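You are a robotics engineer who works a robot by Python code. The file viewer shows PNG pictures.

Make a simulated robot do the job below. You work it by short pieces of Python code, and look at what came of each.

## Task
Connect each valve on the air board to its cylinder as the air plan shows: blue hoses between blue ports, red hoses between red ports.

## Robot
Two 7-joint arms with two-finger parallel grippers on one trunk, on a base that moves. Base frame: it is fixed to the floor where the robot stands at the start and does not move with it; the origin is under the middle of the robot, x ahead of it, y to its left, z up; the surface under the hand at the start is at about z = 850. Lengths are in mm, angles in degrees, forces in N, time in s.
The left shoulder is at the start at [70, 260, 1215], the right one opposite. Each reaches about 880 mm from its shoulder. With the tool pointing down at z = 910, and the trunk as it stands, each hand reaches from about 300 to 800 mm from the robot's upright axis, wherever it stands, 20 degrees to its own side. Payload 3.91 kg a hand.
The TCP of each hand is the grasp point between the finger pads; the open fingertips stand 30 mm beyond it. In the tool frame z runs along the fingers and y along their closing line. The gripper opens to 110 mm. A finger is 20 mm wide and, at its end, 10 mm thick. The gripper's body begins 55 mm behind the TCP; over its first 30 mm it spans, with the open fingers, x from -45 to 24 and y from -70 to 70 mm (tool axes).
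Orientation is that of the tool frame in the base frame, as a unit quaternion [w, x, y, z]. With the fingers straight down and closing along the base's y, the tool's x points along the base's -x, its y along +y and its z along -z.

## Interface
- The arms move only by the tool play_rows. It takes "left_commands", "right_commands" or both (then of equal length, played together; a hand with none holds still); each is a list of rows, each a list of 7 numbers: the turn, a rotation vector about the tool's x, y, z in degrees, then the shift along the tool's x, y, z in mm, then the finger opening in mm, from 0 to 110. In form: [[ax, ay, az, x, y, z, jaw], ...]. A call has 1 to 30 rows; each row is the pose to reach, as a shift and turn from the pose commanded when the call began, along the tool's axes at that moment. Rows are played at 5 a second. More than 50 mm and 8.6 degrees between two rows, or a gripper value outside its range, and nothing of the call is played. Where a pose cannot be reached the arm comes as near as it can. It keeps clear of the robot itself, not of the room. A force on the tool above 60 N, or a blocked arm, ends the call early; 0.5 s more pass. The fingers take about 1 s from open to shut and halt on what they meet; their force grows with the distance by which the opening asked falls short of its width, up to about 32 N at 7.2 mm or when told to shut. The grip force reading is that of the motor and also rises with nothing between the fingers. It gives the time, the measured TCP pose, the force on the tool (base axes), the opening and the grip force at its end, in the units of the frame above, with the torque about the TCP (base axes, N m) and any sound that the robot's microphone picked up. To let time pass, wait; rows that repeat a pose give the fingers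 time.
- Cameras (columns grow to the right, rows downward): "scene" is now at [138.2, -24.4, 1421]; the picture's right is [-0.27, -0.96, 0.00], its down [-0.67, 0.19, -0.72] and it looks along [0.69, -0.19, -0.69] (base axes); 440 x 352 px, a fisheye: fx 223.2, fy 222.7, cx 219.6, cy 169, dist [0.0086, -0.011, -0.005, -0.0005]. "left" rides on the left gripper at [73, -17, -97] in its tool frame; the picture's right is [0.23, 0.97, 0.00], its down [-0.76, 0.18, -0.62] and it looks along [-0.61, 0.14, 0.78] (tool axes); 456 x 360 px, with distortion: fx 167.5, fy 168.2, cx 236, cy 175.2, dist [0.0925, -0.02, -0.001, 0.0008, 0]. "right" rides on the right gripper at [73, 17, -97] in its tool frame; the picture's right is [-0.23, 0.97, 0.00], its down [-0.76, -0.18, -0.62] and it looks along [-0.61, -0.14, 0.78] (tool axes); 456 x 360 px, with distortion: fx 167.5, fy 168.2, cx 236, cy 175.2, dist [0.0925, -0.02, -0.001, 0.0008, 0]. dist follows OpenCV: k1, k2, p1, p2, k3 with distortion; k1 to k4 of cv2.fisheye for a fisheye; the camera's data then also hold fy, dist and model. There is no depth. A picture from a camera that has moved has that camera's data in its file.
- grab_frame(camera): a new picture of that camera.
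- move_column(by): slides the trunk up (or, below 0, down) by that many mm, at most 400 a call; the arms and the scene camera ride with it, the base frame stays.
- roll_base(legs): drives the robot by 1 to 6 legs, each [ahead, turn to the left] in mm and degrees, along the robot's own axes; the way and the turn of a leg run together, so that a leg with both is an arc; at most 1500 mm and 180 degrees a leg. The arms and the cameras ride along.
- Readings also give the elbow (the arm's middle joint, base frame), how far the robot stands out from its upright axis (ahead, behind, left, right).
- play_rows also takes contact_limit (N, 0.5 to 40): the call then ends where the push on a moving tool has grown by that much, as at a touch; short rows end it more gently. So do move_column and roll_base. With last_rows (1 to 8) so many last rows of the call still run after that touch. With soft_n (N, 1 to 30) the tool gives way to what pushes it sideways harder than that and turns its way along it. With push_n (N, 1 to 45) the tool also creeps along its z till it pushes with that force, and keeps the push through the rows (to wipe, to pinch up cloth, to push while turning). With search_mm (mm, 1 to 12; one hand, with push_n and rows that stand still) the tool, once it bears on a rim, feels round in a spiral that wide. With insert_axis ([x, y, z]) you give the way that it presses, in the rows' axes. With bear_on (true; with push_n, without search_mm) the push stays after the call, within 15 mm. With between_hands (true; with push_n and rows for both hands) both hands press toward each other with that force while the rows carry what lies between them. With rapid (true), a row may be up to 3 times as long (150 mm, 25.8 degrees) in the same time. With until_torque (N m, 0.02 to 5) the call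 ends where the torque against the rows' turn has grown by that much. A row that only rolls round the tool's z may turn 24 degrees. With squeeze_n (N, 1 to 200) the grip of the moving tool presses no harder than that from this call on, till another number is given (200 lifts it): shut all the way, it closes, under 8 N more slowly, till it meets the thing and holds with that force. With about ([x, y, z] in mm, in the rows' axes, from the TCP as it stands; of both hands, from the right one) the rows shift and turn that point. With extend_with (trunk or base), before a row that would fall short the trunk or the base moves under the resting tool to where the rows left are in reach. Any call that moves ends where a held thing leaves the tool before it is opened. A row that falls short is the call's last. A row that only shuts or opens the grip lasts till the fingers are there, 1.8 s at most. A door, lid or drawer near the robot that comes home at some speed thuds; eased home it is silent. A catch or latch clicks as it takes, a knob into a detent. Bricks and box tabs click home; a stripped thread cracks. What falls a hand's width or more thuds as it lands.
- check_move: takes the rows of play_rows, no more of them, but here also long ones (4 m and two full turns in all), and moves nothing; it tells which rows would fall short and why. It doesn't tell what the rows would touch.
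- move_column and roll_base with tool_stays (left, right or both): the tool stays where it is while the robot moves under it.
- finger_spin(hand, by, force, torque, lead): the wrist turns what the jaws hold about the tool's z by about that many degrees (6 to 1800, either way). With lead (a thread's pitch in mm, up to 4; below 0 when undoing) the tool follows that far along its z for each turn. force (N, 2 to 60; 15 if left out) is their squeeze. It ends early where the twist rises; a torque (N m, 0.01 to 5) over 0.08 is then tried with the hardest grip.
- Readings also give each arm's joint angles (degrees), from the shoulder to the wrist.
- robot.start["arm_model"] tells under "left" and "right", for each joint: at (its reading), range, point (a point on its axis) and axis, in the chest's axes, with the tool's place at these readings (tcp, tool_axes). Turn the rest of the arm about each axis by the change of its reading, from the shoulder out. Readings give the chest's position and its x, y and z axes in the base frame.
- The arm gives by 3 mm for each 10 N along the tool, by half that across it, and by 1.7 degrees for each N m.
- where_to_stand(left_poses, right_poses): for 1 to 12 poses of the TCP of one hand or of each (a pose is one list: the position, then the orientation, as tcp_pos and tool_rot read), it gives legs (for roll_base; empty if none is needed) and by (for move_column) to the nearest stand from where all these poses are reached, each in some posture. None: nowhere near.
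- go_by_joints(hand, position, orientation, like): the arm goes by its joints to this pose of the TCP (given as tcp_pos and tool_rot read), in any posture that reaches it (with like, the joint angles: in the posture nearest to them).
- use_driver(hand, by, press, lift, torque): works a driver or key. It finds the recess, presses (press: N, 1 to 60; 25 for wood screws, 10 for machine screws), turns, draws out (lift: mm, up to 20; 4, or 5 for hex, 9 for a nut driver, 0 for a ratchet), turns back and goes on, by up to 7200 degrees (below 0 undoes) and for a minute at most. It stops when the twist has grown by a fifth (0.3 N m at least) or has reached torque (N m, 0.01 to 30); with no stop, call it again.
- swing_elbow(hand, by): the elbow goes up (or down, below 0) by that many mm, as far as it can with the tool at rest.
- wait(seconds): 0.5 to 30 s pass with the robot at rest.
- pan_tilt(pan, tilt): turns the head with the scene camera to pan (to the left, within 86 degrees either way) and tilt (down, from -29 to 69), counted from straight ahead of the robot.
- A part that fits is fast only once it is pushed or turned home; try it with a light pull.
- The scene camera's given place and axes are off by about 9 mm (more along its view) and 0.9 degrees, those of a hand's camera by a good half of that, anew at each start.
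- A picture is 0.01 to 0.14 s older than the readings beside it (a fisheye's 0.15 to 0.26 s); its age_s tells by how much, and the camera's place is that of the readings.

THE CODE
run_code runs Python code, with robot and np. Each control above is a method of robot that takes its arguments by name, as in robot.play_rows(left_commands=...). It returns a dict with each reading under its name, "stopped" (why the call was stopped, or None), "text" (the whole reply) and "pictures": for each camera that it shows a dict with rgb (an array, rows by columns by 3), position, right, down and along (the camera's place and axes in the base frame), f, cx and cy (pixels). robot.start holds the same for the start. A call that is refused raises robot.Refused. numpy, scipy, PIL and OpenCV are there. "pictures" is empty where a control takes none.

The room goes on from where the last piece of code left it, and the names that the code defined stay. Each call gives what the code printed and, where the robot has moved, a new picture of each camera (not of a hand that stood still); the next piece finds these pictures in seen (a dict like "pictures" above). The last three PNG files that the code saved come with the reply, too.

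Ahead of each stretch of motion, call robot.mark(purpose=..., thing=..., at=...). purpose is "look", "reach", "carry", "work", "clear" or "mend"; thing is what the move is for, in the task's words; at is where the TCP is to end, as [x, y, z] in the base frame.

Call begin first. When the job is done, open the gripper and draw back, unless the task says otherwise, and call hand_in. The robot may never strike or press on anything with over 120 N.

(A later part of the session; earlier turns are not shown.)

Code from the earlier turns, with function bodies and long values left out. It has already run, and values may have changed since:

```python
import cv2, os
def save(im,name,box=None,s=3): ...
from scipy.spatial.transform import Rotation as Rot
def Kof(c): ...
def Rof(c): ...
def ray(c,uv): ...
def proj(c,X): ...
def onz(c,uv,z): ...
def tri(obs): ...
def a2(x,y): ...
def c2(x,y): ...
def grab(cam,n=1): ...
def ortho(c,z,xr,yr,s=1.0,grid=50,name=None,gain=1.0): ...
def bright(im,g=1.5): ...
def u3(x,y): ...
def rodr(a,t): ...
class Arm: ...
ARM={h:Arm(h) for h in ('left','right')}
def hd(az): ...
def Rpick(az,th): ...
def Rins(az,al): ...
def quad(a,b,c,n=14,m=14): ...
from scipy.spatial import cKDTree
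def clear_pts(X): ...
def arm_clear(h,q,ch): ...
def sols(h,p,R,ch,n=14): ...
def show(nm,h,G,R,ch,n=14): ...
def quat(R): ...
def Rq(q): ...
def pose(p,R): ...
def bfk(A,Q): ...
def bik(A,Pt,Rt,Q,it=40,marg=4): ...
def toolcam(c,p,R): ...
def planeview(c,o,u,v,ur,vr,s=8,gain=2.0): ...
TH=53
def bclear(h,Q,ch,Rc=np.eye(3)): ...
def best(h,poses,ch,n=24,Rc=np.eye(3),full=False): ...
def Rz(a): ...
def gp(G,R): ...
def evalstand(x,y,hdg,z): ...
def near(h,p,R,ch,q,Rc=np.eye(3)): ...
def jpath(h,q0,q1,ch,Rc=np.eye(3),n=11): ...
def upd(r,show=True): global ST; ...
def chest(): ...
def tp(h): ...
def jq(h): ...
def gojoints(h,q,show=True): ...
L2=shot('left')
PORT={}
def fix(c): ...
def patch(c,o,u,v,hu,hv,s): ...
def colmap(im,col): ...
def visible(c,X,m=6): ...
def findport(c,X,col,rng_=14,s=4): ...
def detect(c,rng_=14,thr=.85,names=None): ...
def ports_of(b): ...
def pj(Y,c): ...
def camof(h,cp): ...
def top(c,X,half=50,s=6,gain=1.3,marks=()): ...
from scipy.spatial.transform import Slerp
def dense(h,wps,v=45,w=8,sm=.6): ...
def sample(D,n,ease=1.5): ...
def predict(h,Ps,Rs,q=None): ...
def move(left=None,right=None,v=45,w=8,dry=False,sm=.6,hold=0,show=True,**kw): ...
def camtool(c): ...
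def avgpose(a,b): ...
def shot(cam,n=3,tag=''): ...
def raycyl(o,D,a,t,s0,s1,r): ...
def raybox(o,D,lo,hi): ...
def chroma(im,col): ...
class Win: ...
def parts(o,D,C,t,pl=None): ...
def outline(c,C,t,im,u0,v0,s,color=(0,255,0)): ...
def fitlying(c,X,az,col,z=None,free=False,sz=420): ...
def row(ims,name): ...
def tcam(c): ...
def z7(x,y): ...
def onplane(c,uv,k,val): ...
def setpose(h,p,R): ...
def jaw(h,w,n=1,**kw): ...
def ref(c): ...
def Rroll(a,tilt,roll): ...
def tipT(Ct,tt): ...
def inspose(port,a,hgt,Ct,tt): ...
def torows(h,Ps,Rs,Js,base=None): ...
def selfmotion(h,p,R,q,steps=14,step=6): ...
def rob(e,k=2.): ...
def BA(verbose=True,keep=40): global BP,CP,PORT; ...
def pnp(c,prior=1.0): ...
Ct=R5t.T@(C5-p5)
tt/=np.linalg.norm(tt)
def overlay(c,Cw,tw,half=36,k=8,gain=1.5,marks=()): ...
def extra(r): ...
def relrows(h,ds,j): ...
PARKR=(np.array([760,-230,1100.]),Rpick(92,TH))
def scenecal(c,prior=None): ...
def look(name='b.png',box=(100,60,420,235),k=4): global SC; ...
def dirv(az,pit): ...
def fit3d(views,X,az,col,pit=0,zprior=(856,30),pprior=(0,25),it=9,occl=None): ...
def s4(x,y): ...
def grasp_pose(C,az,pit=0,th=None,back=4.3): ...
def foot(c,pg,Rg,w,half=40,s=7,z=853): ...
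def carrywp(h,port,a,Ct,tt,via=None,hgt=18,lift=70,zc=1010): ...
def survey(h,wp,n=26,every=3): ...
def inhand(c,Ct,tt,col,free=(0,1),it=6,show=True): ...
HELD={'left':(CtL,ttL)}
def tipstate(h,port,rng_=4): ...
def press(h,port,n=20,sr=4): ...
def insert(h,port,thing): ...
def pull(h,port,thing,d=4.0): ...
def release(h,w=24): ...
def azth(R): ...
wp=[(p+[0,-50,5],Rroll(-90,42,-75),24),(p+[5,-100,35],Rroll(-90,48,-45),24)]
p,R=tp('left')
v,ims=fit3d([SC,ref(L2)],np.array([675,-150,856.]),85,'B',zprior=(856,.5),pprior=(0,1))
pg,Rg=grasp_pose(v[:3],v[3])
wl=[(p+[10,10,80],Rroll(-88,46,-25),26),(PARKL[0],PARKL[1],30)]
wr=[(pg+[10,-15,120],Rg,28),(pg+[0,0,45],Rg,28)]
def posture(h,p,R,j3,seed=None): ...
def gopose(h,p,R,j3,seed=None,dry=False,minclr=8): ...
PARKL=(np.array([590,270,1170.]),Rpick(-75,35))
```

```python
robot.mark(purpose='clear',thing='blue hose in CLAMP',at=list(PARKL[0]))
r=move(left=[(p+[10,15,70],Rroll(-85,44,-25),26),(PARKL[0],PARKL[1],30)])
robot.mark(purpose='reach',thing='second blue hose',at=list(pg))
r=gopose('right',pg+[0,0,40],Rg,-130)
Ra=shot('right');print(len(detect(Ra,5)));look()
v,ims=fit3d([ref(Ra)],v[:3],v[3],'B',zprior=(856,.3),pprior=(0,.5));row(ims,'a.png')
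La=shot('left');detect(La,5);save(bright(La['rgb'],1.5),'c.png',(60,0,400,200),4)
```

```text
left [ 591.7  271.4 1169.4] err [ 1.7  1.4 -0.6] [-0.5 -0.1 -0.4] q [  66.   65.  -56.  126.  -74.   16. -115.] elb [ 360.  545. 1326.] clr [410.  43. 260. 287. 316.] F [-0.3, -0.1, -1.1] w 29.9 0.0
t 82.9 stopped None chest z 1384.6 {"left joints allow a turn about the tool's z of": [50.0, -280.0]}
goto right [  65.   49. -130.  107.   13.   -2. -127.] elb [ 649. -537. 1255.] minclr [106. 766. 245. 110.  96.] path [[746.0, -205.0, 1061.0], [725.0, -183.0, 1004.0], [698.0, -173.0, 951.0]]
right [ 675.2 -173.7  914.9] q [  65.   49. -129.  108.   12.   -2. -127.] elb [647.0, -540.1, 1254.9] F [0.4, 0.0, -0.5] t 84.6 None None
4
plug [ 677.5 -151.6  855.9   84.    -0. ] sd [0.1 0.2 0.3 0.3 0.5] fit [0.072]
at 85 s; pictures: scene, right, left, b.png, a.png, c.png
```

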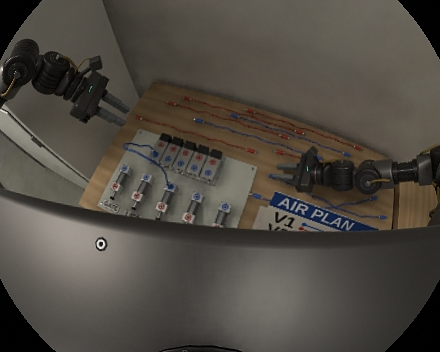

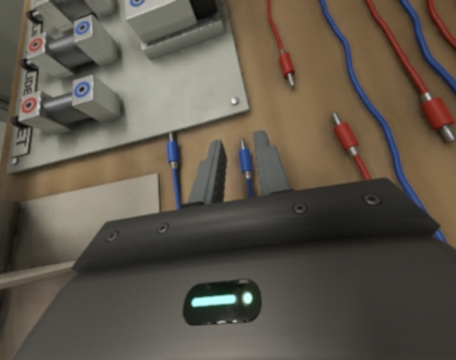

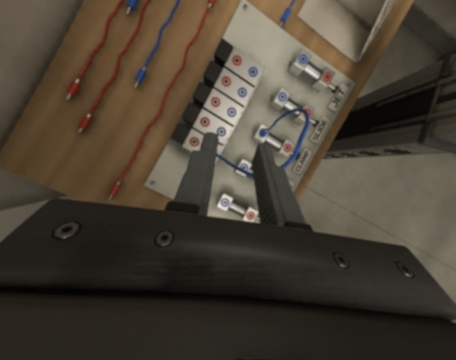

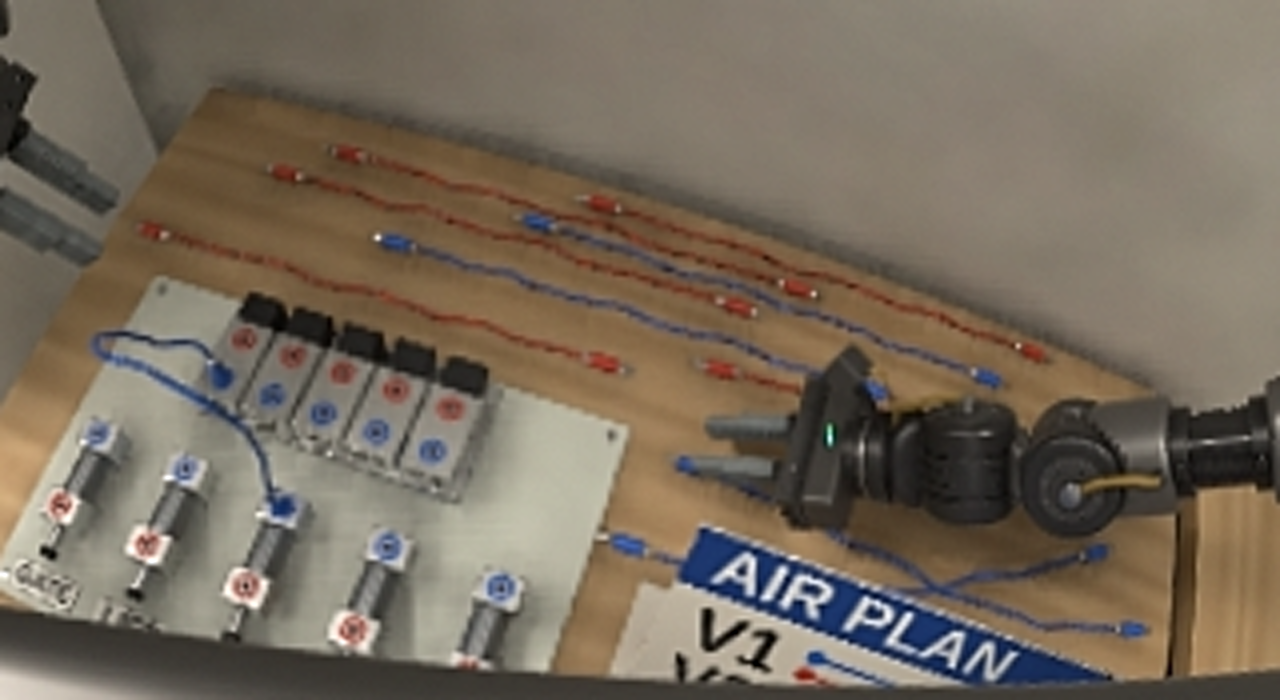

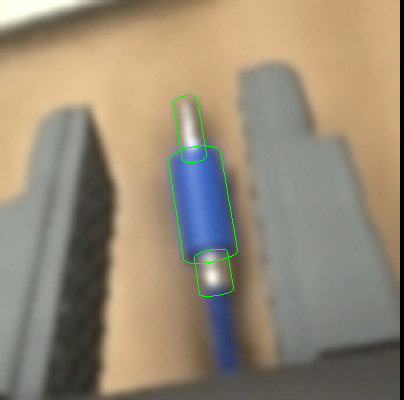

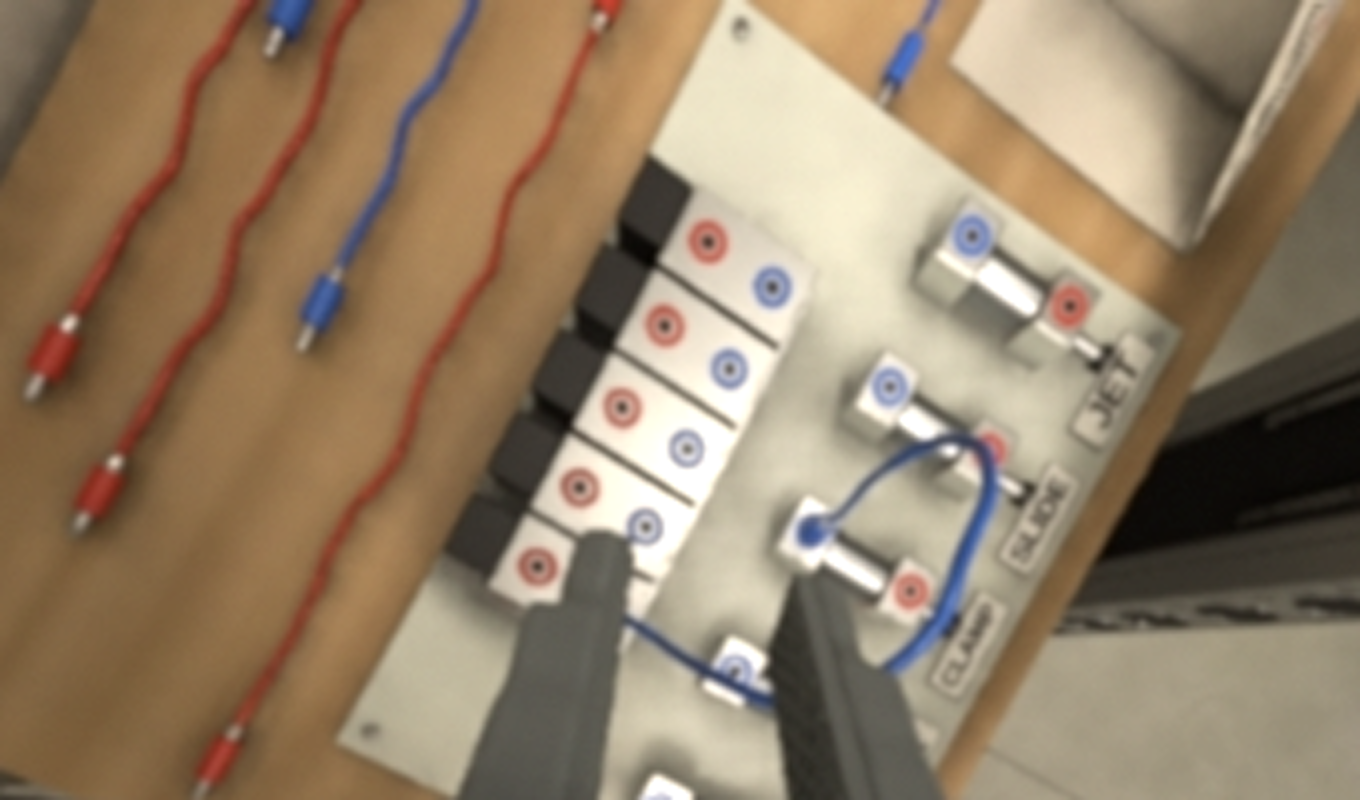

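```python
print({k:v_.round().tolist() for k,v_ in PORT.items()})
ch,Rc=chest();azs=list(range(-180,180,20))
def table(names,ch,Rc,hands=('left','right')):
    print(' '*7,' '.join(f'{a:4d}' for a in azs))
    for nm in names:
        for h in hands:
            poses=[inspose(nm,a,-5,Ct,tt) for a in azs];sc=best(h,poses,ch,n=20,Rc=Rc)[0]
            if sc.max()>-99: print(f'{nm:6s}'+h[0],' '.join('   .' if s==-99 else f'{s:4.0f}' for s in sc))
table([k for k in PORT if k not in ('V1B','CLAMPB')],ch,Rc)
def hosemask(c,col):
    m=chroma(c['rgb'],col);return m
def carve(views,col,box,step=4,thr=.15):
    g=np.stack(np.meshgrid(*[np.arange(a,b,step) for a,b in box],indexing='ij'),-1).reshape(-1,3).astype(float);ok=np.ones(len(g),bool)
    for c in views:
        f=fix(c);m=cv2.dilate(chroma(c['rgb'],col),np.ones((2,2),np.uint8));idx=np.where(ok)[0];uv=proj(f,g[idx]).round().astype(int);H,W=m.shape
        ins=(uv[:,0]>=0)&(uv[:,0]<W)&(uv[:,1]>=0)&(uv[:,1]<H);val=np.zeros(len(idx));val[ins]=m[uv[ins,1],uv[ins,0]];ok[idx[val<thr]]=False
    return g[ok]
pts=carve([SC,ref(La)],'B',((450,700),(120,400),(930,1160)))
for z in range(940,1160,20):
    s=pts[(pts[:,2]>=z)&(pts[:,2]<z+8)]
    if len(s): print(z,s[np.argsort(s[:,1])][[0,len(s)//2,-1]][:,:2].tolist())
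```

```text
{'V1B': [622.0, 249.0, 902.0], 'V1R': [662.0, 247.0, 902.0], 'GATEB': [544.0, 342.0, 894.0], 'GATER': [474.0, 346.0, 894.0], 'V2B': [619.0, 201.0, 902.0], 'V2R': [659.0, 199.0, 902.0], 'LIFTB': [538.0, 250.0, 894.0], 'LIFTR': [468.0, 255.0, 894.0], 'V3B': [616.0, 153.0, 902.0], 'V3R': [656.0, 151.0, 902.0], 'CLAMPB': [532.0, 158.0, 894.0], 'CLAMPR': [462.0, 163.0, 894.0], 'V4B': [613.0, 105.0, 902.0], 'V4R': [653.0, 103.0, 902.0], 'SLIDEB': [526.0, 67.0, 894.0], 'SLIDER': [457.0, 71.0, 894.0], 'V5B': [610.0, 58.0, 902.0], 'V5R': [650.0, 55.0, 902.0], 'JETB': [521.0, -25.0, 894.0], 'JETR': [451.0, -21.0, 894.0]}
        -180 -160 -140 -120 -100  -80  -60  -40  -20    0   20   40   60   80  100  120  140  160
V1R   l    .    7   18   29   21   21   31   31   28   25   16   18    6    6    6    6    5    .
V1R   r    .    .    .    .    .    .    .    .    .    .    .    6   12   14   12    4    .    .
GATEB l   11   16   20   10   10   14   27   30   23   17   14   15   13    .    5    7    8   11
GATER l   13   10    9   12   14   23   31   24   18   13    9    8   10    .    .    6    9   12
V2B   l    8   16   22   29   20   27   31   25   19   17   19   10    .    6    5    7    6    9
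V2B   r    .    .    .    .    .    .    .    .    .    .  -15    8   17   21   21   16    6    .
V2R   l    5    8   22   23   26   24   31   31   25   23   25   13    5    6    7    5    5    .
V2R   r    .    .    .    .    .    .    .    .    .    .    0   12   19   22   21   15    .    .
LIFTB l   15   20   25   12   23   31   27   20   14   11   10   13    .    .    5    7   11    8
LIFTB r    .    .    .    .    .    .    .    .    .    .    .  -25    4   11   12    8    .    .
LIFTR l   16   10   11   21   31   26   20   14    9    6    5    6    .    .    .    8   10   11
LIFTR r    .    .    .    .    .    .    .    .    .    .    .    .  -21    5    8    7    .    .
V3B   l   14   19   27   31   25   27   29   23   18   17   19    5    4    5    6    7    6    8
V3B   r    .    .    .    .    .    .    .    .    .  -18  -21   11   21   28   28   25   16    .
V3R   l    7   13   25   31   31   27   31   29   24   23   22    8    6    5    5    5    .    .
V3R   r    .    .    .    .    .    .    .    .    .  -18   -4   18   25   29   29   24   14    .
CLAMPRl   15   21   28   20   23   17   11    7    5    4   -4  -31    .    .    5    7   12   12
CLAMPRr    .    .    .    .    .    .    .    .    .    .  -28  -26    2    6   17   20   16    7
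V4B   l   15   18   28   31   31   30   27   21   18   18   14    .    .    .    .    .    5    8
V4B   r    .    .    .    .    .    .    .    .    .   -7   -9   10   24   31   31   31   25   13
V4R   l    8   15   27   31   31   31   31   27   24   17   17    4    .    .    .    .    .    .
V4R   r    .    .    .    .    .    .    .    .  -18   -7  -14   22   31   31   31   31   23   10
SLIDEBl   18   26   29   31   29   21   16   12   11    3  -32    .    .    .    .    .    6   14
SLIDEBr   12    .    .    .    .    .    .    .    .    .  -21  -22   -9   -1   13   31   31   23
SLIDERl   18   19   30   25   19   12    8    6   -4  -11  -26    .    .    .    .    .    5   14
SLIDERr   12    .    .    .    .    .    .    .    .    .    .  -25  -11    5   -4   12   29   21
V5B   l   14   23   29   31   31   31   27   21   19   20   10    .    .    .    .    .    .    5
V5B   r    8    .    .    .    .    .    .    .    .   -7   -8    4   12   23   31   31   31   22
V5R   l    5   16   25   31   31   31   31   28   25   26   13    .    .    .    .    .    .    .
V5R   r    5    .    .    .    .    .    .    .    .    0   -2   20   25   31   31   31   31   20
JETB  l   13   23   31   31   30   23   17   14    0   -6    .    .    .    .    .    .    .    .
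JETB  r   26   16    6    .    .    .    .    .    .    .  -25  -18  -19  -19    1   13   25   31
JETR  l   17   26   31   26   19   13    2   -9  -11  -26  -34    .    .    .    .    .    .    7
JETR  r   21   14    4    .    .    .    .    .    .    .  -26  -23  -13  -19  -20  -11   -2    9
940 [[518.0, 128.0], [586.0, 256.0], [582.0, 260.0]]
960 [[510.0, 120.0], [518.0, 132.0], [586.0, 260.0]]
980 [[498.0, 120.0], [514.0, 132.0], [578.0, 260.0]]
1000 [[498.0, 128.0], [554.0, 192.0], [574.0, 264.0]]
1020 [[530.0, 148.0], [554.0, 196.0], [586.0, 264.0]]
1040 [[558.0, 144.0], [542.0, 164.0], [558.0, 268.0]]
1060 [[530.0, 160.0], [550.0, 176.0], [558.0, 268.0]]
1080 [[530.0, 168.0], [530.0, 172.0], [530.0, 176.0]]
1100 [[534.0, 184.0], [534.0, 212.0], [538.0, 244.0]]
1120 [[542.0, 196.0], [542.0, 208.0], [534.0, 232.0]]
at 85 s; pictures: none, as the robot has not moved
```

```python
def pick(h,v,col,thing,th=None,back=4.3,w=22,side=0,yaw=0,touch=True,stop=True):
    th=th or TH;pg,Rg=grasp_pose(v[:3],v[3],v[4],th,back);pg=pg+side*hd(v[3]+90)
    if yaw:
        F=v[:3]-back*dirv(v[3],v[4]);pg=F+Rz(yaw)@(pg-F);Rg=Rz(yaw)@Rg
    robot.mark(purpose='reach',thing=thing,at=list(pg))
    move(**{h:[(pg+[0,0,22],Rg,w),(pg+[0,0,10],Rg,w)]},v=18,sm=.3,show=False)
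    c=shot(h);detect(c,3);d=ref(c);p,R=d['tp'];setpose(h,p,R);print('before descent, off by',(p-pg-[0,0,10]).round(1))
    r=move(**{h:[(pg+[0,0,5],Rg,w),(pg+[0,0,-2.5 if touch else 0],Rg,w)]},v=3.5,sm=.3,contact_limit=3,show=False)
    c1=shot(h);detect(c1,3);p1=ref(c1)['tp'];print('down, off by',(p1[0]-pg).round(1),'touch' if r['stopped'] else 'no touch')
    jaw(h,0);c2=shot(h);detect(c2,3);p,R=avgpose(p1,ref(c2)['tp'])
    Ct=R.T@(v[:3]-p);tt=R.T@dirv(v[3]+yaw,v[4]);tt[1]=0;tt/=np.linalg.norm(tt);Ct[1]=0
    G=np.array([-10+6.5*np.sin(np.radians(th)),0,30.5-6.5*np.cos(np.radians(th))]);nrm=np.array([tt[2],0,-tt[0]])
    print('depth off nominal %.1f'%((Ct-G)@nrm))
    if touch and r['stopped']: Ct=Ct-nrm*((Ct-G)@nrm)*.5
    Ct=inhand(c2,Ct,tt,col);HELD[h]=(Ct,tt);setpose(h,p,R)
    print('held',Ct,'alpha %.1f'%np.degrees(np.arctan2(tt[0],tt[2])),'finger corner to sleeve end %.1f'%((Ct+tt*12.5-np.array([10,0,30.5]))@tt))
    p,R=c2['tp'];row([overlay(ref(c1),v[:3],dirv(v[3],v[4]),k=6),overlay(c2,p+R@Ct,R@tt,k=6)],'a.png');return c2
setpose('right',*ref(Ra)['tp'])
c=pick('right',v,'B','second blue hose')
def carry2(h,port,a,vias,hgt=18):
    """vias: (x,y,z,share of turn,roll)"""
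    sg=1 if h=='right' else -1;p,R=tp(h);az0,th0=azth(R);p1,R1=inspose(port,a,hgt,*HELD[h]);al=azth(R1)[1];da=(a-az0+180)%360-180
    RR=lambda u,ro: Rroll(az0+da*u,th0+(al-th0)*u,sg*ro)
    return [(p+[0,0,30],R,0)]+[(np.array(w_[:3],float),RR(w_[3],w_[4]),0) for w_ in vias]+[(p1+[0,0,25],RR(1,172),0),(p1,R1,0)]
wp=carry2('right','V2B',115,[(715,-70,965,0,8),(735,130,985,.3,55),(740,250,990,.55,105),(690,215,1000,.9,150)])
move(right=wp,dry=True)
```

```text
before descent, off by [-0.7  0.2  1.1]
down, off by [-0.1 -0.1  0.3] touch
right jaw 10.8 32.2 F [1.2, -0.6, 0.8] None
depth off nominal -0.3
in hand: along -0.1 side -0.2 fit 0.08
held [-2.4 -0.2 30.1] alpha 36.9 finger corner to sleeve end 4.7
pred right 24 rows ok True minclr [ 56. 317. 118.  89. 107.] q [ 55.  -6. -74.  70. -63. -16.  43.] elb [ 652. -192. 1176.] jmarg [100.   9.  23.  37.  21.  99.  43.]
every row is in reach
at 88 s; pictures: scene, right, a.png
```

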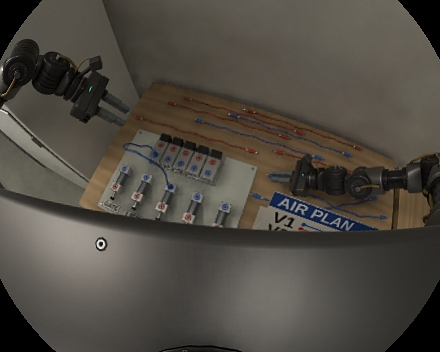

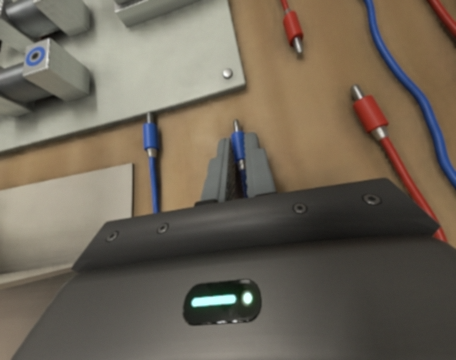

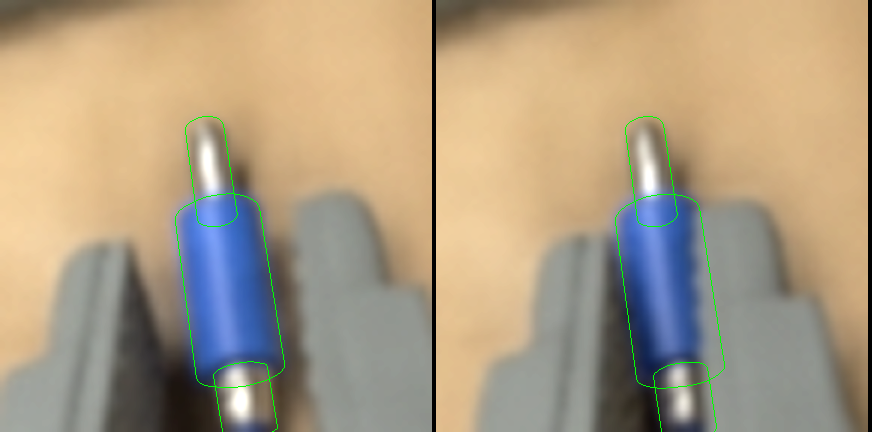

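```python
robot.mark(purpose='carry',thing='second blue hose to V2',at=list(wp[-1][0]))
r=move(right=wp,v=38)
look();e,im,c=tipstate('right','V2B',6);row([im],'a.png')
```

```text
right [628.  184.5 970.3] err [0.8 1.5 0.3] [-0.2 -0.2 -0.1] q [ 55.  -6. -74.  70. -63. -16.  44.] elb [ 652. -191. 1174.] clr [ 56. 378. 117. 113. 188.] F [0.9, 0.2, -0.2] w 10.8 31.9
t 93.6 stopped None chest z 1384.4 {"right joints allow a turn about the tool's z of": [140.0, -260.0]}
tip-port [-0.4 -0.1 18.3] tilt [0.0, -0.0] marks ['V1R', 'V2B', 'V2R', 'LIFTB', 'V3B', 'V3R', 'CLAMPR']
at 94 s; pictures: scene, right, b.png, a.png
```

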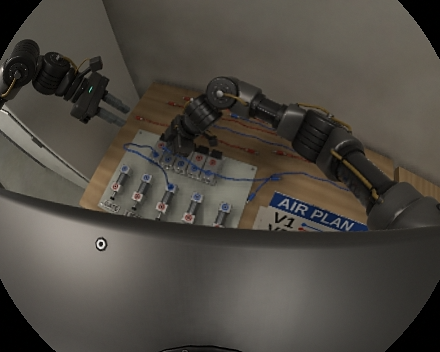

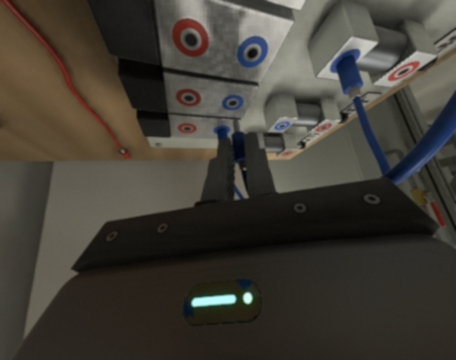

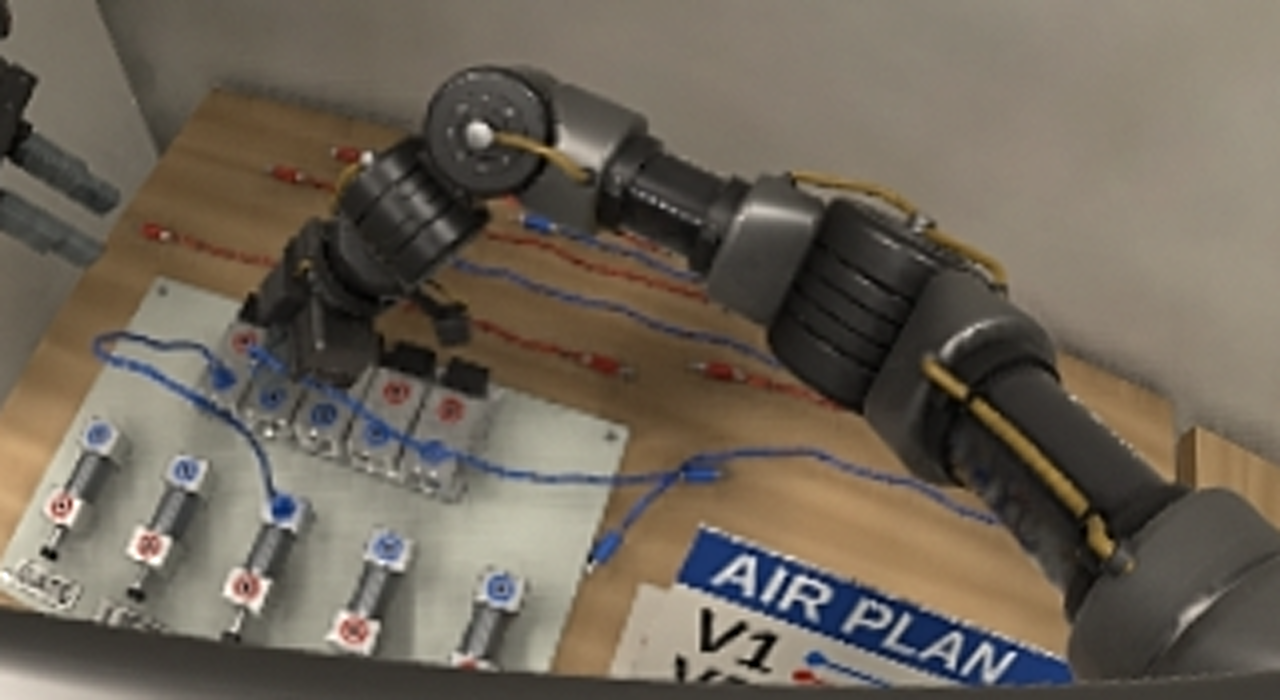

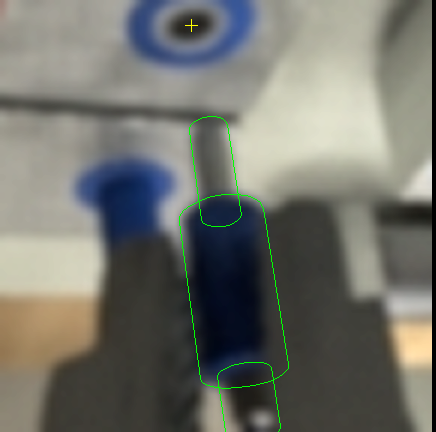

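```python
r,e=insert('right','V2B','second blue hose into V2')
if r.get('heard')=='snap' or e[2]<-13: r,e,im=pull('right','V2B','second blue hose in V2')
```

```text
tip-port [-0.4 -0.1 18.2] tilt [0.0, -0.0] marks ['V1R', 'V2B', 'V2R', 'LIFTB', 'V3B', 'V3R', 'CLAMPR']
tip-port [0.2 0.6 2.9] tilt [0.01, -0.0] marks ['V1R', 'V2B', 'V2R', 'V3B', 'V3R', 'CLAMPR']
{'left_mean force': [0.01, -0.06, -0.09], 'right_mean force': [0.08, -1.28, 6.62], 'the right tool went since the first touch': [1.1, -0.7, -10.3], 'heard': 'snap'} | stopped in row 3 (right hand): it sank and bears again, or is held from two sides; the commanded pose is now the measured one 99.0 [-1.8, -2.8, 3.8] 10.8
tip-port [  0.    0.2 -14.4] tilt [-0.02, 0.03] marks ['V2R', 'V3B', 'V3R', 'CLAMPR']
pull [-2.34, -0.35, -6.77] [-2.2, 0.0, -5.2] None None
tip-port [  0.    0.1 -14.4] tilt [-0.02, 0.02] marks ['V2R', 'V3B', 'V3R', 'CLAMPR']
at 100 s; pictures: scene, right, a.png
```

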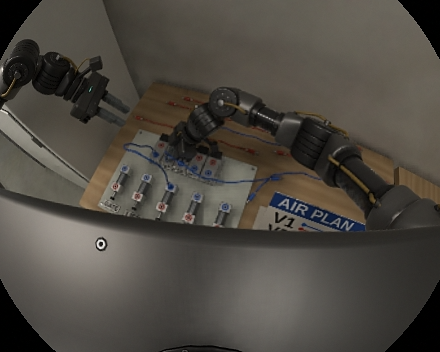

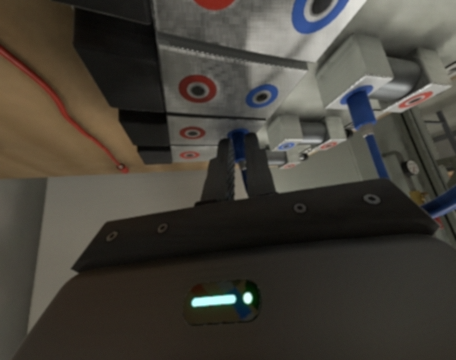

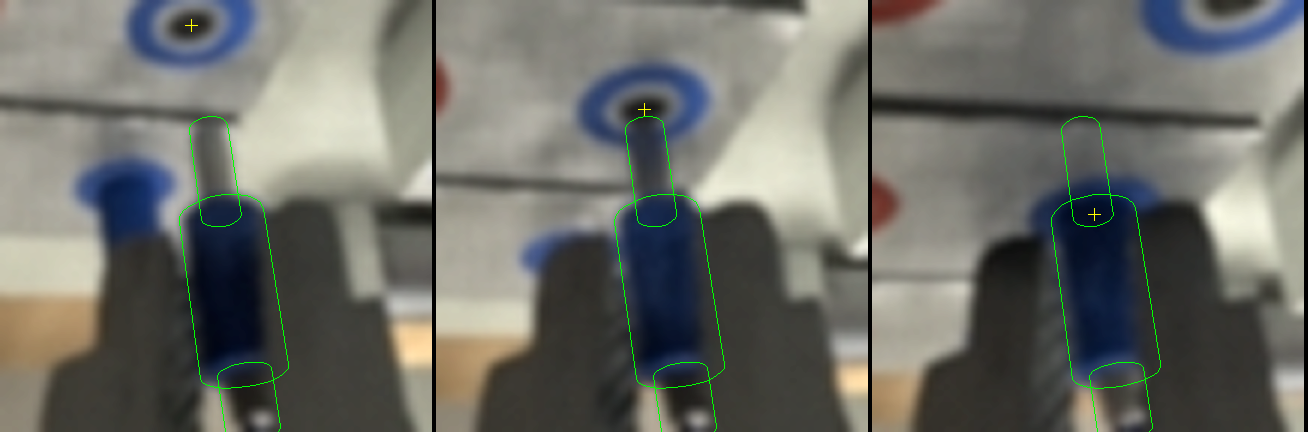

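```python
def retreatR(park=None,w=24):
    p,R=tp('right');a,al=azth(R);park=park or PARKR
    return [(p-R[:,2]*40,R,w),(p-R[:,2]*70+[35,-10,15],Rroll(a,al,168),w),((p+park[0])/2*[1,1,0]+[45,30,1075],Rroll((a+azth(park[1])[0])/2,al,95),26),(park[0],park[1],26)]
PARKR=(np.array([750,-250,1110.]),Rpick(92,35))
wp=retreatR();move(right=wp,dry=True)
robot.mark(purpose='clear',thing='second blue hose in V2',at=list(PARKR[0]))
release('right');r=move(right=wp)
look();Rp=shot('right');print(len(detect(Rp,5)));save(bright(Rp['rgb'],1.3),'c.png',(60,0,400,220),4)
```

```text
pred right 23 rows ok True minclr [ 51. 392. 118.  92.  91.] q [  73.   63.  -78.  117.  -60.    8. -117.] elb [ 621. -597. 1332.] jmarg [ 97.  19.  69.  27.  18. 101.  55.]
every row is in reach
open 24.0 [-0.4, 0.1, -0.4]
right [ 745.1 -249.5 1109.9] err [-4.9  0.5 -0.1] [-0.1 -0.7  0.1] q [  71.   63.  -76.  118.  -60.    7. -116.] elb [ 617. -600. 1329.] clr [157. 796. 282. 346. 108.] F [-0.2, -0.4, -0.3] w 26.0 0.0
t 105.9 stopped None chest z 1385.5 {"right joints allow a turn about the tool's z of": [290.0, -50.0]}
4
at 106 s; pictures: scene, right, b.png, c.png
```

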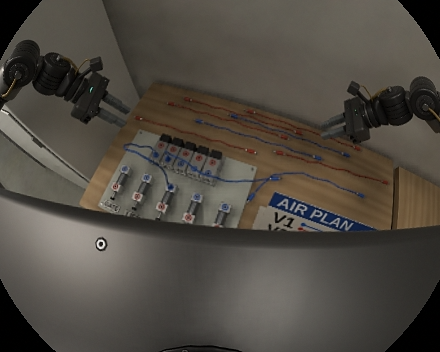

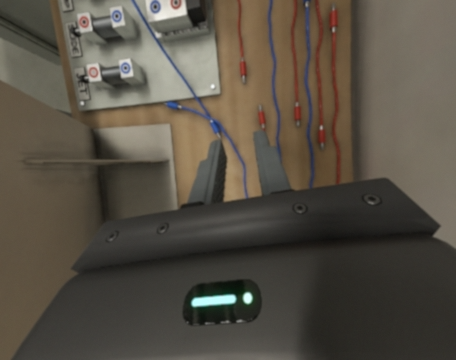

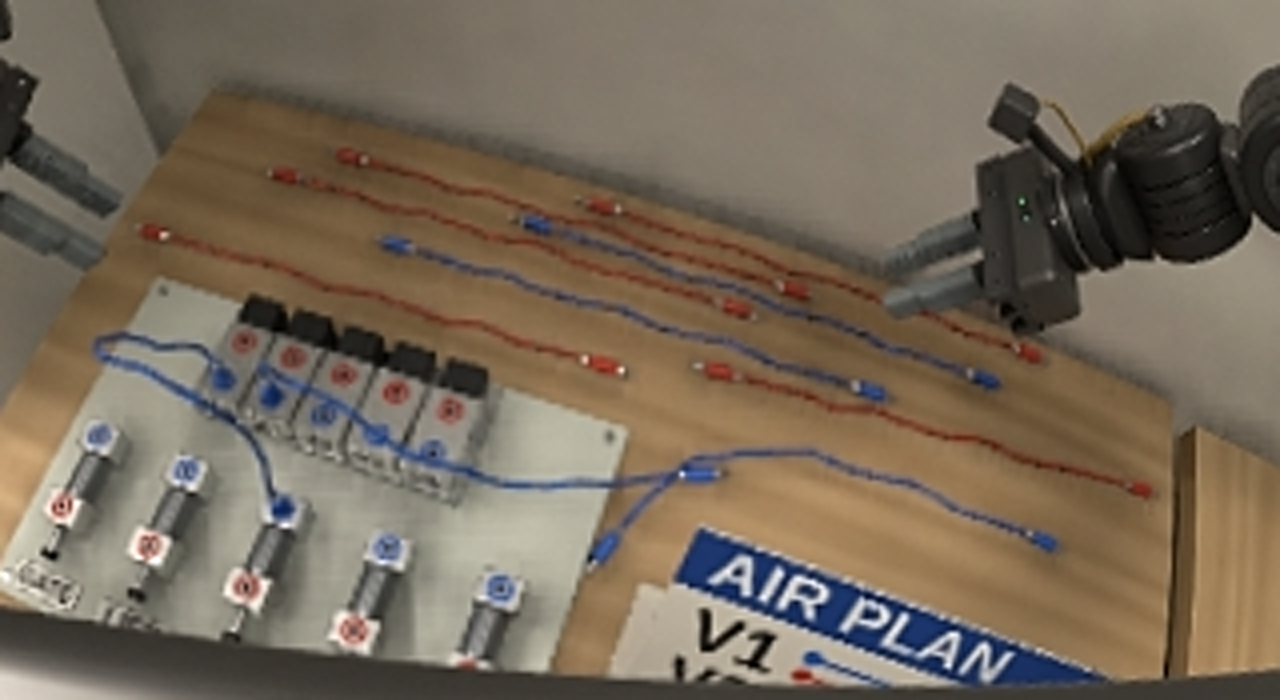

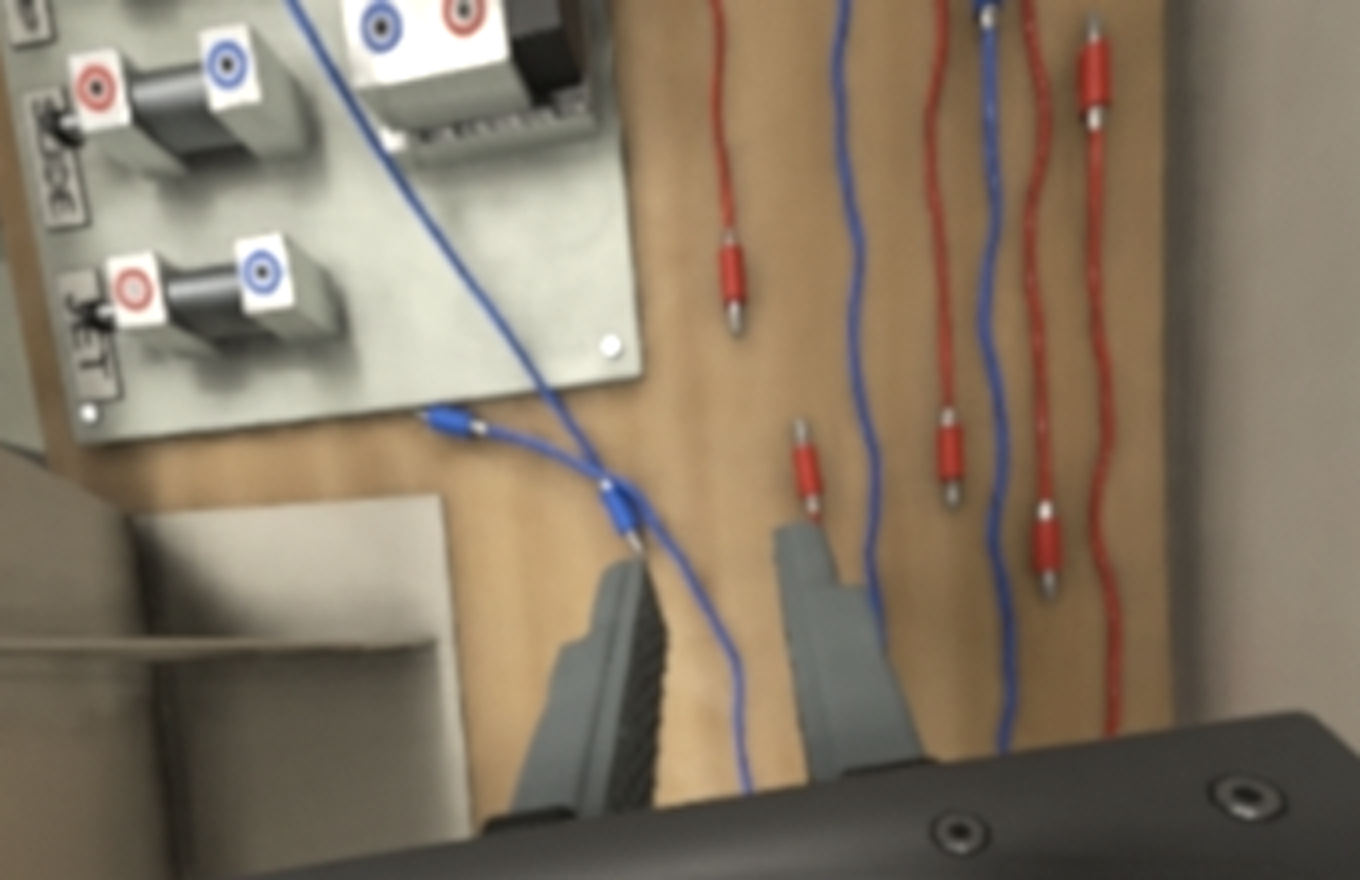

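```python
def r4(x,y): return (60+(x+.5)/4-.5,(y+.5)/4-.5)
dR=ref(Rp);fR=fix(dR)
X4,_=tri([(SC,s4(702,474)),(fR,r4(622,515))]);X5,_=tri([(SC,s4(603,549)),(fR,r4(451,421))]);print(X4,X5)
v4,i1=fit3d([dR,SC],X4,-70,'B',zprior=(856.5,2),pprior=(0,4));v5,i2=fit3d([dR,SC],X5,160,'B',zprior=(856.5,2),pprior=(0,4))
row(i1+i2,'a.png')
row([top(dR,(640,-130,857),80,4),top(SC,(640,-130,857),80,4)],'c.png')
```

```text
[ 675.  -162.2  857.7] [586.3 -95.4 856.8]
plug [ 676.6 -157.6  856.1  -61.4    0.2] sd [0.7 0.8 1.4 2.5 3.7] fit [0.232, 0.183]
plug [587.5 -95.3 857.  155.2  -2.2] sd [0.6 0.4 1.  1.4 3. ] fit [0.118, 0.1]
at 106 s; pictures: a.png, c.png
```

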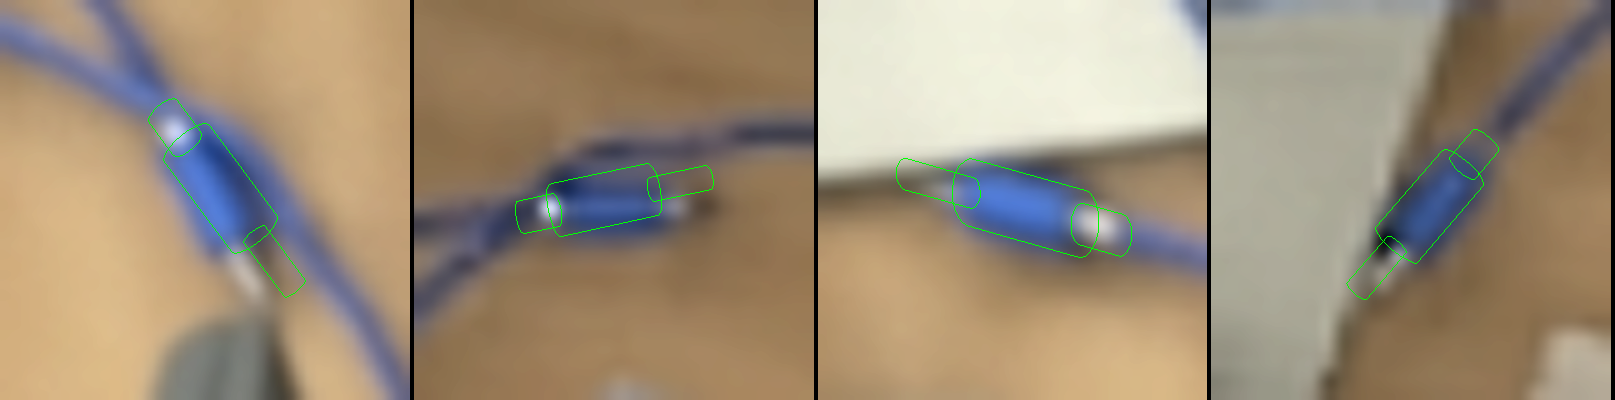

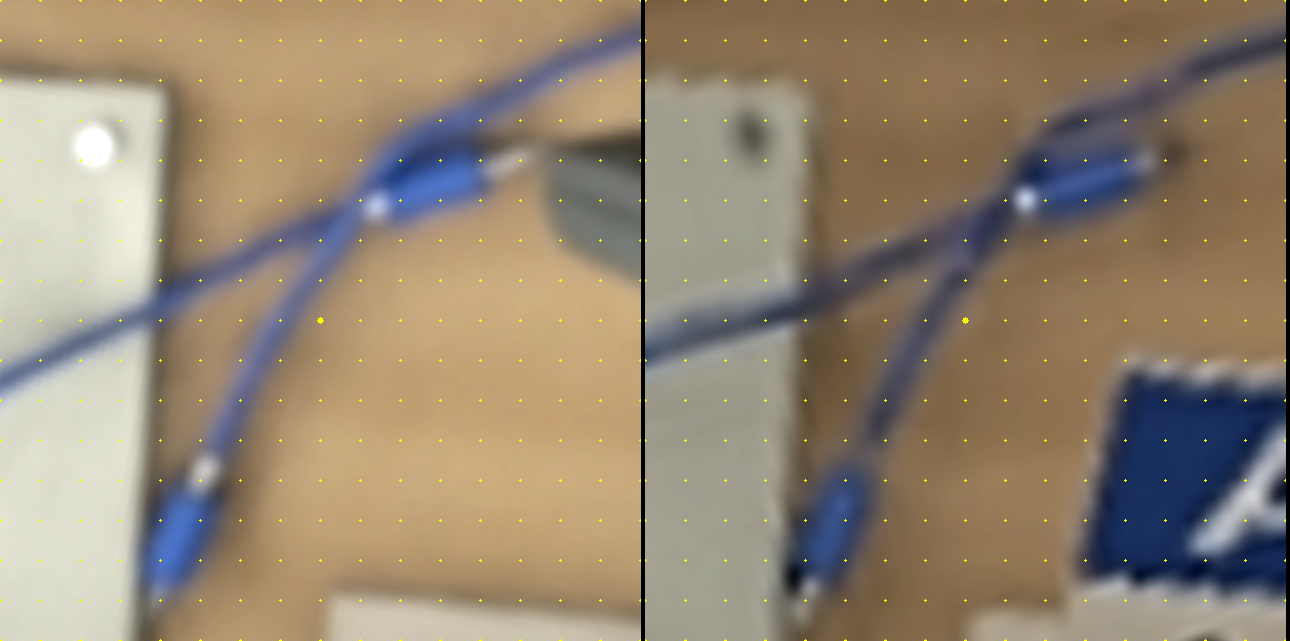

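```python
print('gusset',onz(fR,r4(437,640),853),onz(fR,r4(441,495),853))
SIGN=np.vstack([quad((372,-112,850),(342,-530,850),(508,-112,1125),30,20)]+[quad((375,y,850),(545,y,850),(375+60,y,850+130),10,8) for y in (-185,-470)]);SK=cKDTree(SIGN)
Rh=Rpick(-23,0);ph=np.array([619,-109.5,883.])
wp=[((610,120,1175),Rpick(-58,25),20),((630,-60,1060),Rpick(-30,5),16),(ph+[0,0,45],Rh,16)]
move(left=wp+[(ph,Rh,16),(ph+[20,10,40],Rh,16),((729,-20,915),Rpick(-90,10),16),((729,-20,883),Rpick(-90,10),16)],dry=True);survey('left',wp,every=4)
```

```text
gusset [ 551.6 -213.4  853. ] [ 570.4 -132.3  853. ]
pred left 24 rows ok True minclr [  8.  11. 119.  96. 143.] q [  76.   -7. -124.   66.  -46.    3. -114.] elb [ 619.  186. 1279.] jmarg [82.  5. 23.  6.  1. 98. 58.]
every row is in reach
  elb z 1331.0 -> True [  71.  -18. -108.   78.  -75.  -16.  -28.] [ 606.  114. 1260.] [ 15.  10. 124. 154. 221.] [82.  5. 39.  6.  1. 99. 61.]
  elb z 1364.0 -> True [  71.  -18. -108.   78.  -75.  -16.  -28.] [ 606.  114. 1260.] [ 15.   7. 124. 154. 221.] [81.  5. 39.  6.  1. 99. 61.]
  elb z 1395.0 -> True [  76.  -19. -115.   80.  -68.  -10.  -24.] [ 612.  105. 1287.] [ 15.   6. 128. 154. 221.] [ 71.   4.  32.   6.  11. 100.  61.]
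  elb z 1426.0 -> True [  81.  -22. -123.   82.  -60.   -5.  -20.] [ 615.   92. 1314.] [ 15.  12. 128. 154. 221.] [62.  1. 24.  7. 22. 99. 62.]
at 106 s; pictures: scene
```

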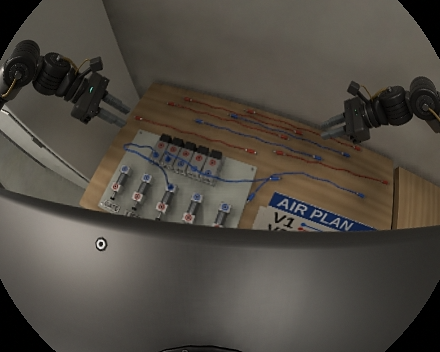

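```python
def pinchpose(X,az,th,zc):
    R=Rpick(az,th);hgt=X[2]-zc;G=np.array([-10+hgt*np.sin(np.radians(th)),0,30.5-hgt*np.cos(np.radians(th))])
    G=G+np.array([np.cos(np.radians(th)),0,np.sin(np.radians(th))])*3
    return np.array(X)-R@G,R
for az_,th_ in ((-45,30),(-45,40),(-52,35)):
    ph,Rh=pinchpose((620,-110,859.),az_,th_,851.5);pl_,Rl=pinchpose((728,-12,859.),-92,th_,851.5)
    wp=[((620,130,1175),Rpick(-65,35),20),((625,-50,1040),Rh,18),(ph+[0,0,45],Rh,18)]
    print(az_,th_);survey('left',wp+[(ph,Rh,16),(ph+[20,5,40],Rh,16),(pl_+[0,0,30],Rl,16),(pl_,Rl,16)],n=30,every=5)
```

```text
-45 30
  elb z 1331.0 -> True [  62.    8.  -97.   67.  -49.    3. -141.] [ 576.  279. 1207.] [ 45.  13. 122.  59. 145.] [98. 28. 50.  8.  1. 60. 31.]
  elb z 1372.0 -> True [  69.    7. -113.   69.  -37.    9. -131.] [ 593.  276. 1240.] [ 45.   5. 129.  59. 145.] [86. 26. 34.  8. 14. 64. 41.]
  elb z 1410.0 -> True [  76.    4. -130.   72.  -22.   13. -119.] [ 610.  260. 1275.] [ 45.   6. 129.  59. 145.] [70. 21. 17.  8. 30. 69. 53.]
-45 40
  elb z 1331.0 -> True [  57.   12.  -90.   63.  -48.    9. -150.] [ 555.  296. 1183.] [ 52.  13. 115.  38. 145.] [99. 35. 57.  8.  7. 54. 22.]
  elb z 1372.0 -> True [  65.   11. -109.   67.  -32.   16. -137.] [ 575.  299. 1217.] [ 52.   5. 115.  38. 145.] [86. 34. 38.  8. 22. 57. 35.]
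  elb z 1410.0 -> True [  72.    8. -126.   69.  -16.   20. -124.] [ 594.  288. 1250.] [ 52.   6. 115.  38. 145.] [70. 30. 21.  8. 32. 60. 48.]
-52 35
  elb z 1331.0 -> True [  58.   10.  -88.   64.  -52.    3. -149.] [ 559.  287. 1184.] [ 57.  12. 120.  48. 145.] [99. 33. 59.  8.  6. 61. 23.]
  elb z 1372.0 -> True [  65.   10. -106.   68.  -38.   11. -137.] [ 579.  290. 1220.] [ 57.   5. 134.  48. 145.] [86. 32. 41.  8. 21. 66. 35.]
  elb z 1410.0 -> True [  72.    7. -123.   70.  -23.   16. -125.] [ 597.  280. 1254.] [ 57.   6. 134.  48. 145.] [70. 28. 24.  9. 32. 69. 47.]
at 106 s; pictures: none, as the robot has not moved
```

```python
ph,Rh=pinchpose((620,-110,859.),-48,36,851.5)
wp=[((630,130,1160),Rpick(-65,42),20),((630,-50,1030),Rpick(-52,40),18),(ph+[0,0,45],Rh,18)]
move(left=wp,dry=True)
robot.mark(purpose='mend',thing='third blue hose lying across the free plug',at=list(ph))
r=move(left=wp)
La=shot('left');print(len(detect(La,4)));save(bright(La['rgb'],1.4),'a.png',(140,60,330,220),6)
```

```text
pred left 13 rows ok True minclr [ 55.  17. 116.  54. 286.] q [  39.   10.  -82.  105.  -43.  -58. -103.] elb [ 481.  272. 1094.] jmarg [103.  33.  65.  11.  12.  57.  61.]
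every row is in reach
left [612.5 -96.4 924.1] err [ 1.1  4.1 -3. ] [ 0.1 -0.1  0.4] q [  39.   11.  -83.  105.  -42.  -58. -103.] elb [ 479.  277. 1097.] clr [ 59. 234. 118.  54. 295.] F [-0.6, -0.1, -0.1] w 18.7 0.1
t 109.1 stopped None chest z 1385.5 {"left joints allow a turn about the tool's z of": [120.0, -160.0]}
0
at 109 s; pictures: scene, left, a.png
```

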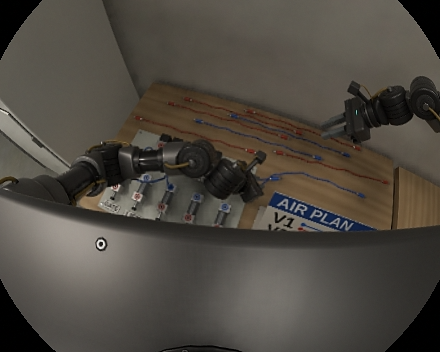

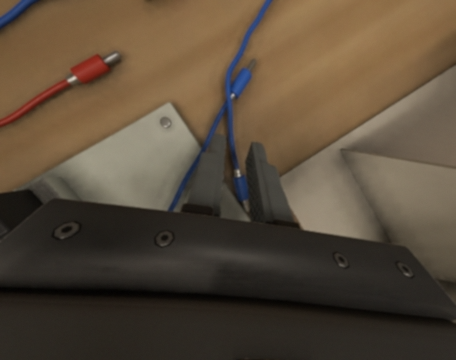

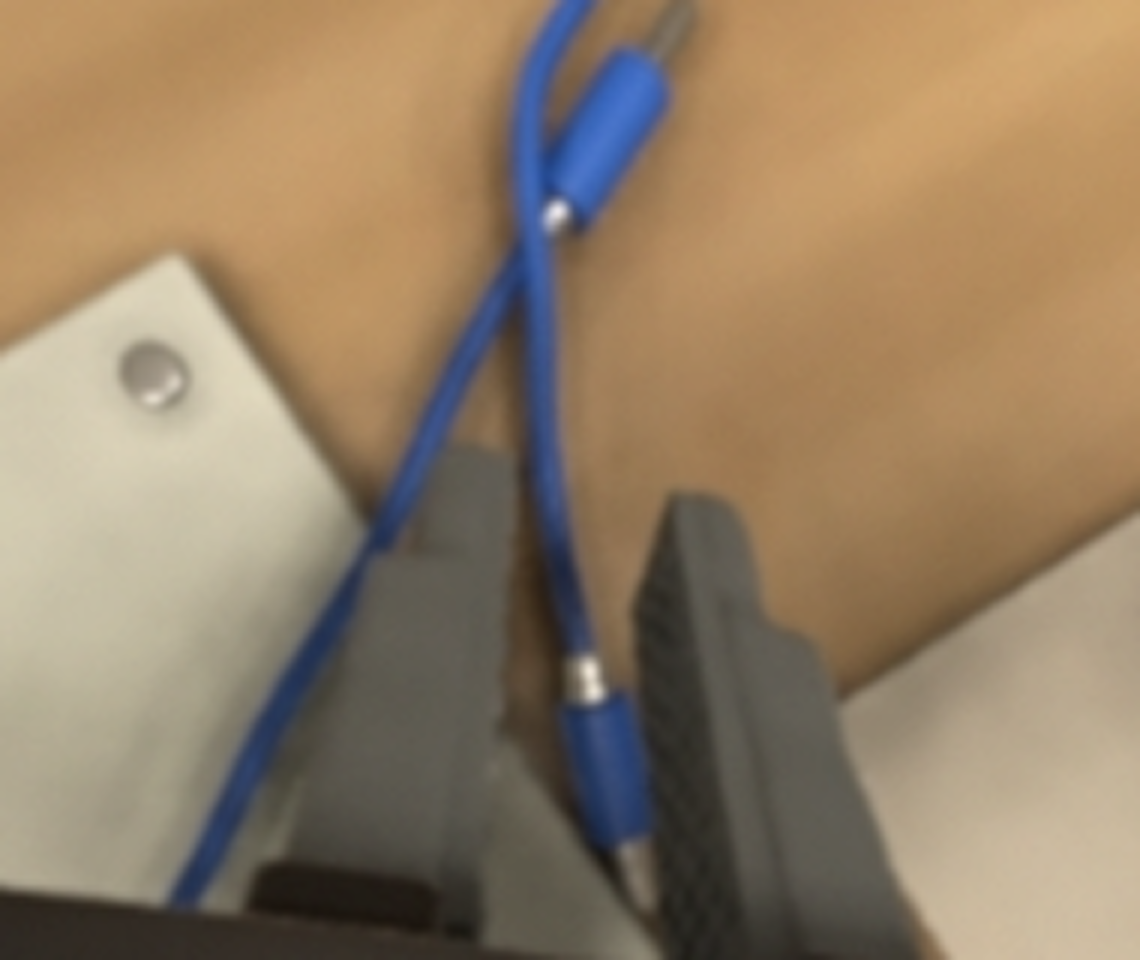

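```python
pts=carve([La,dR],'B',((612,640),(-125,-100),(848,880)),step=1,thr=.35)
for x in (614,620,626,632): 
    s=pts[np.abs(pts[:,0]-x)<.6];print(x,s.mean(0) if len(s) else None)
row([foot(c,ph,Rh,18,z=858) for c in (La,dR)],'a.png')
```

```text
614 [ 614.  -107.8  858.1]
620 None
626 None
632 None
at 109 s; pictures: a.png
```

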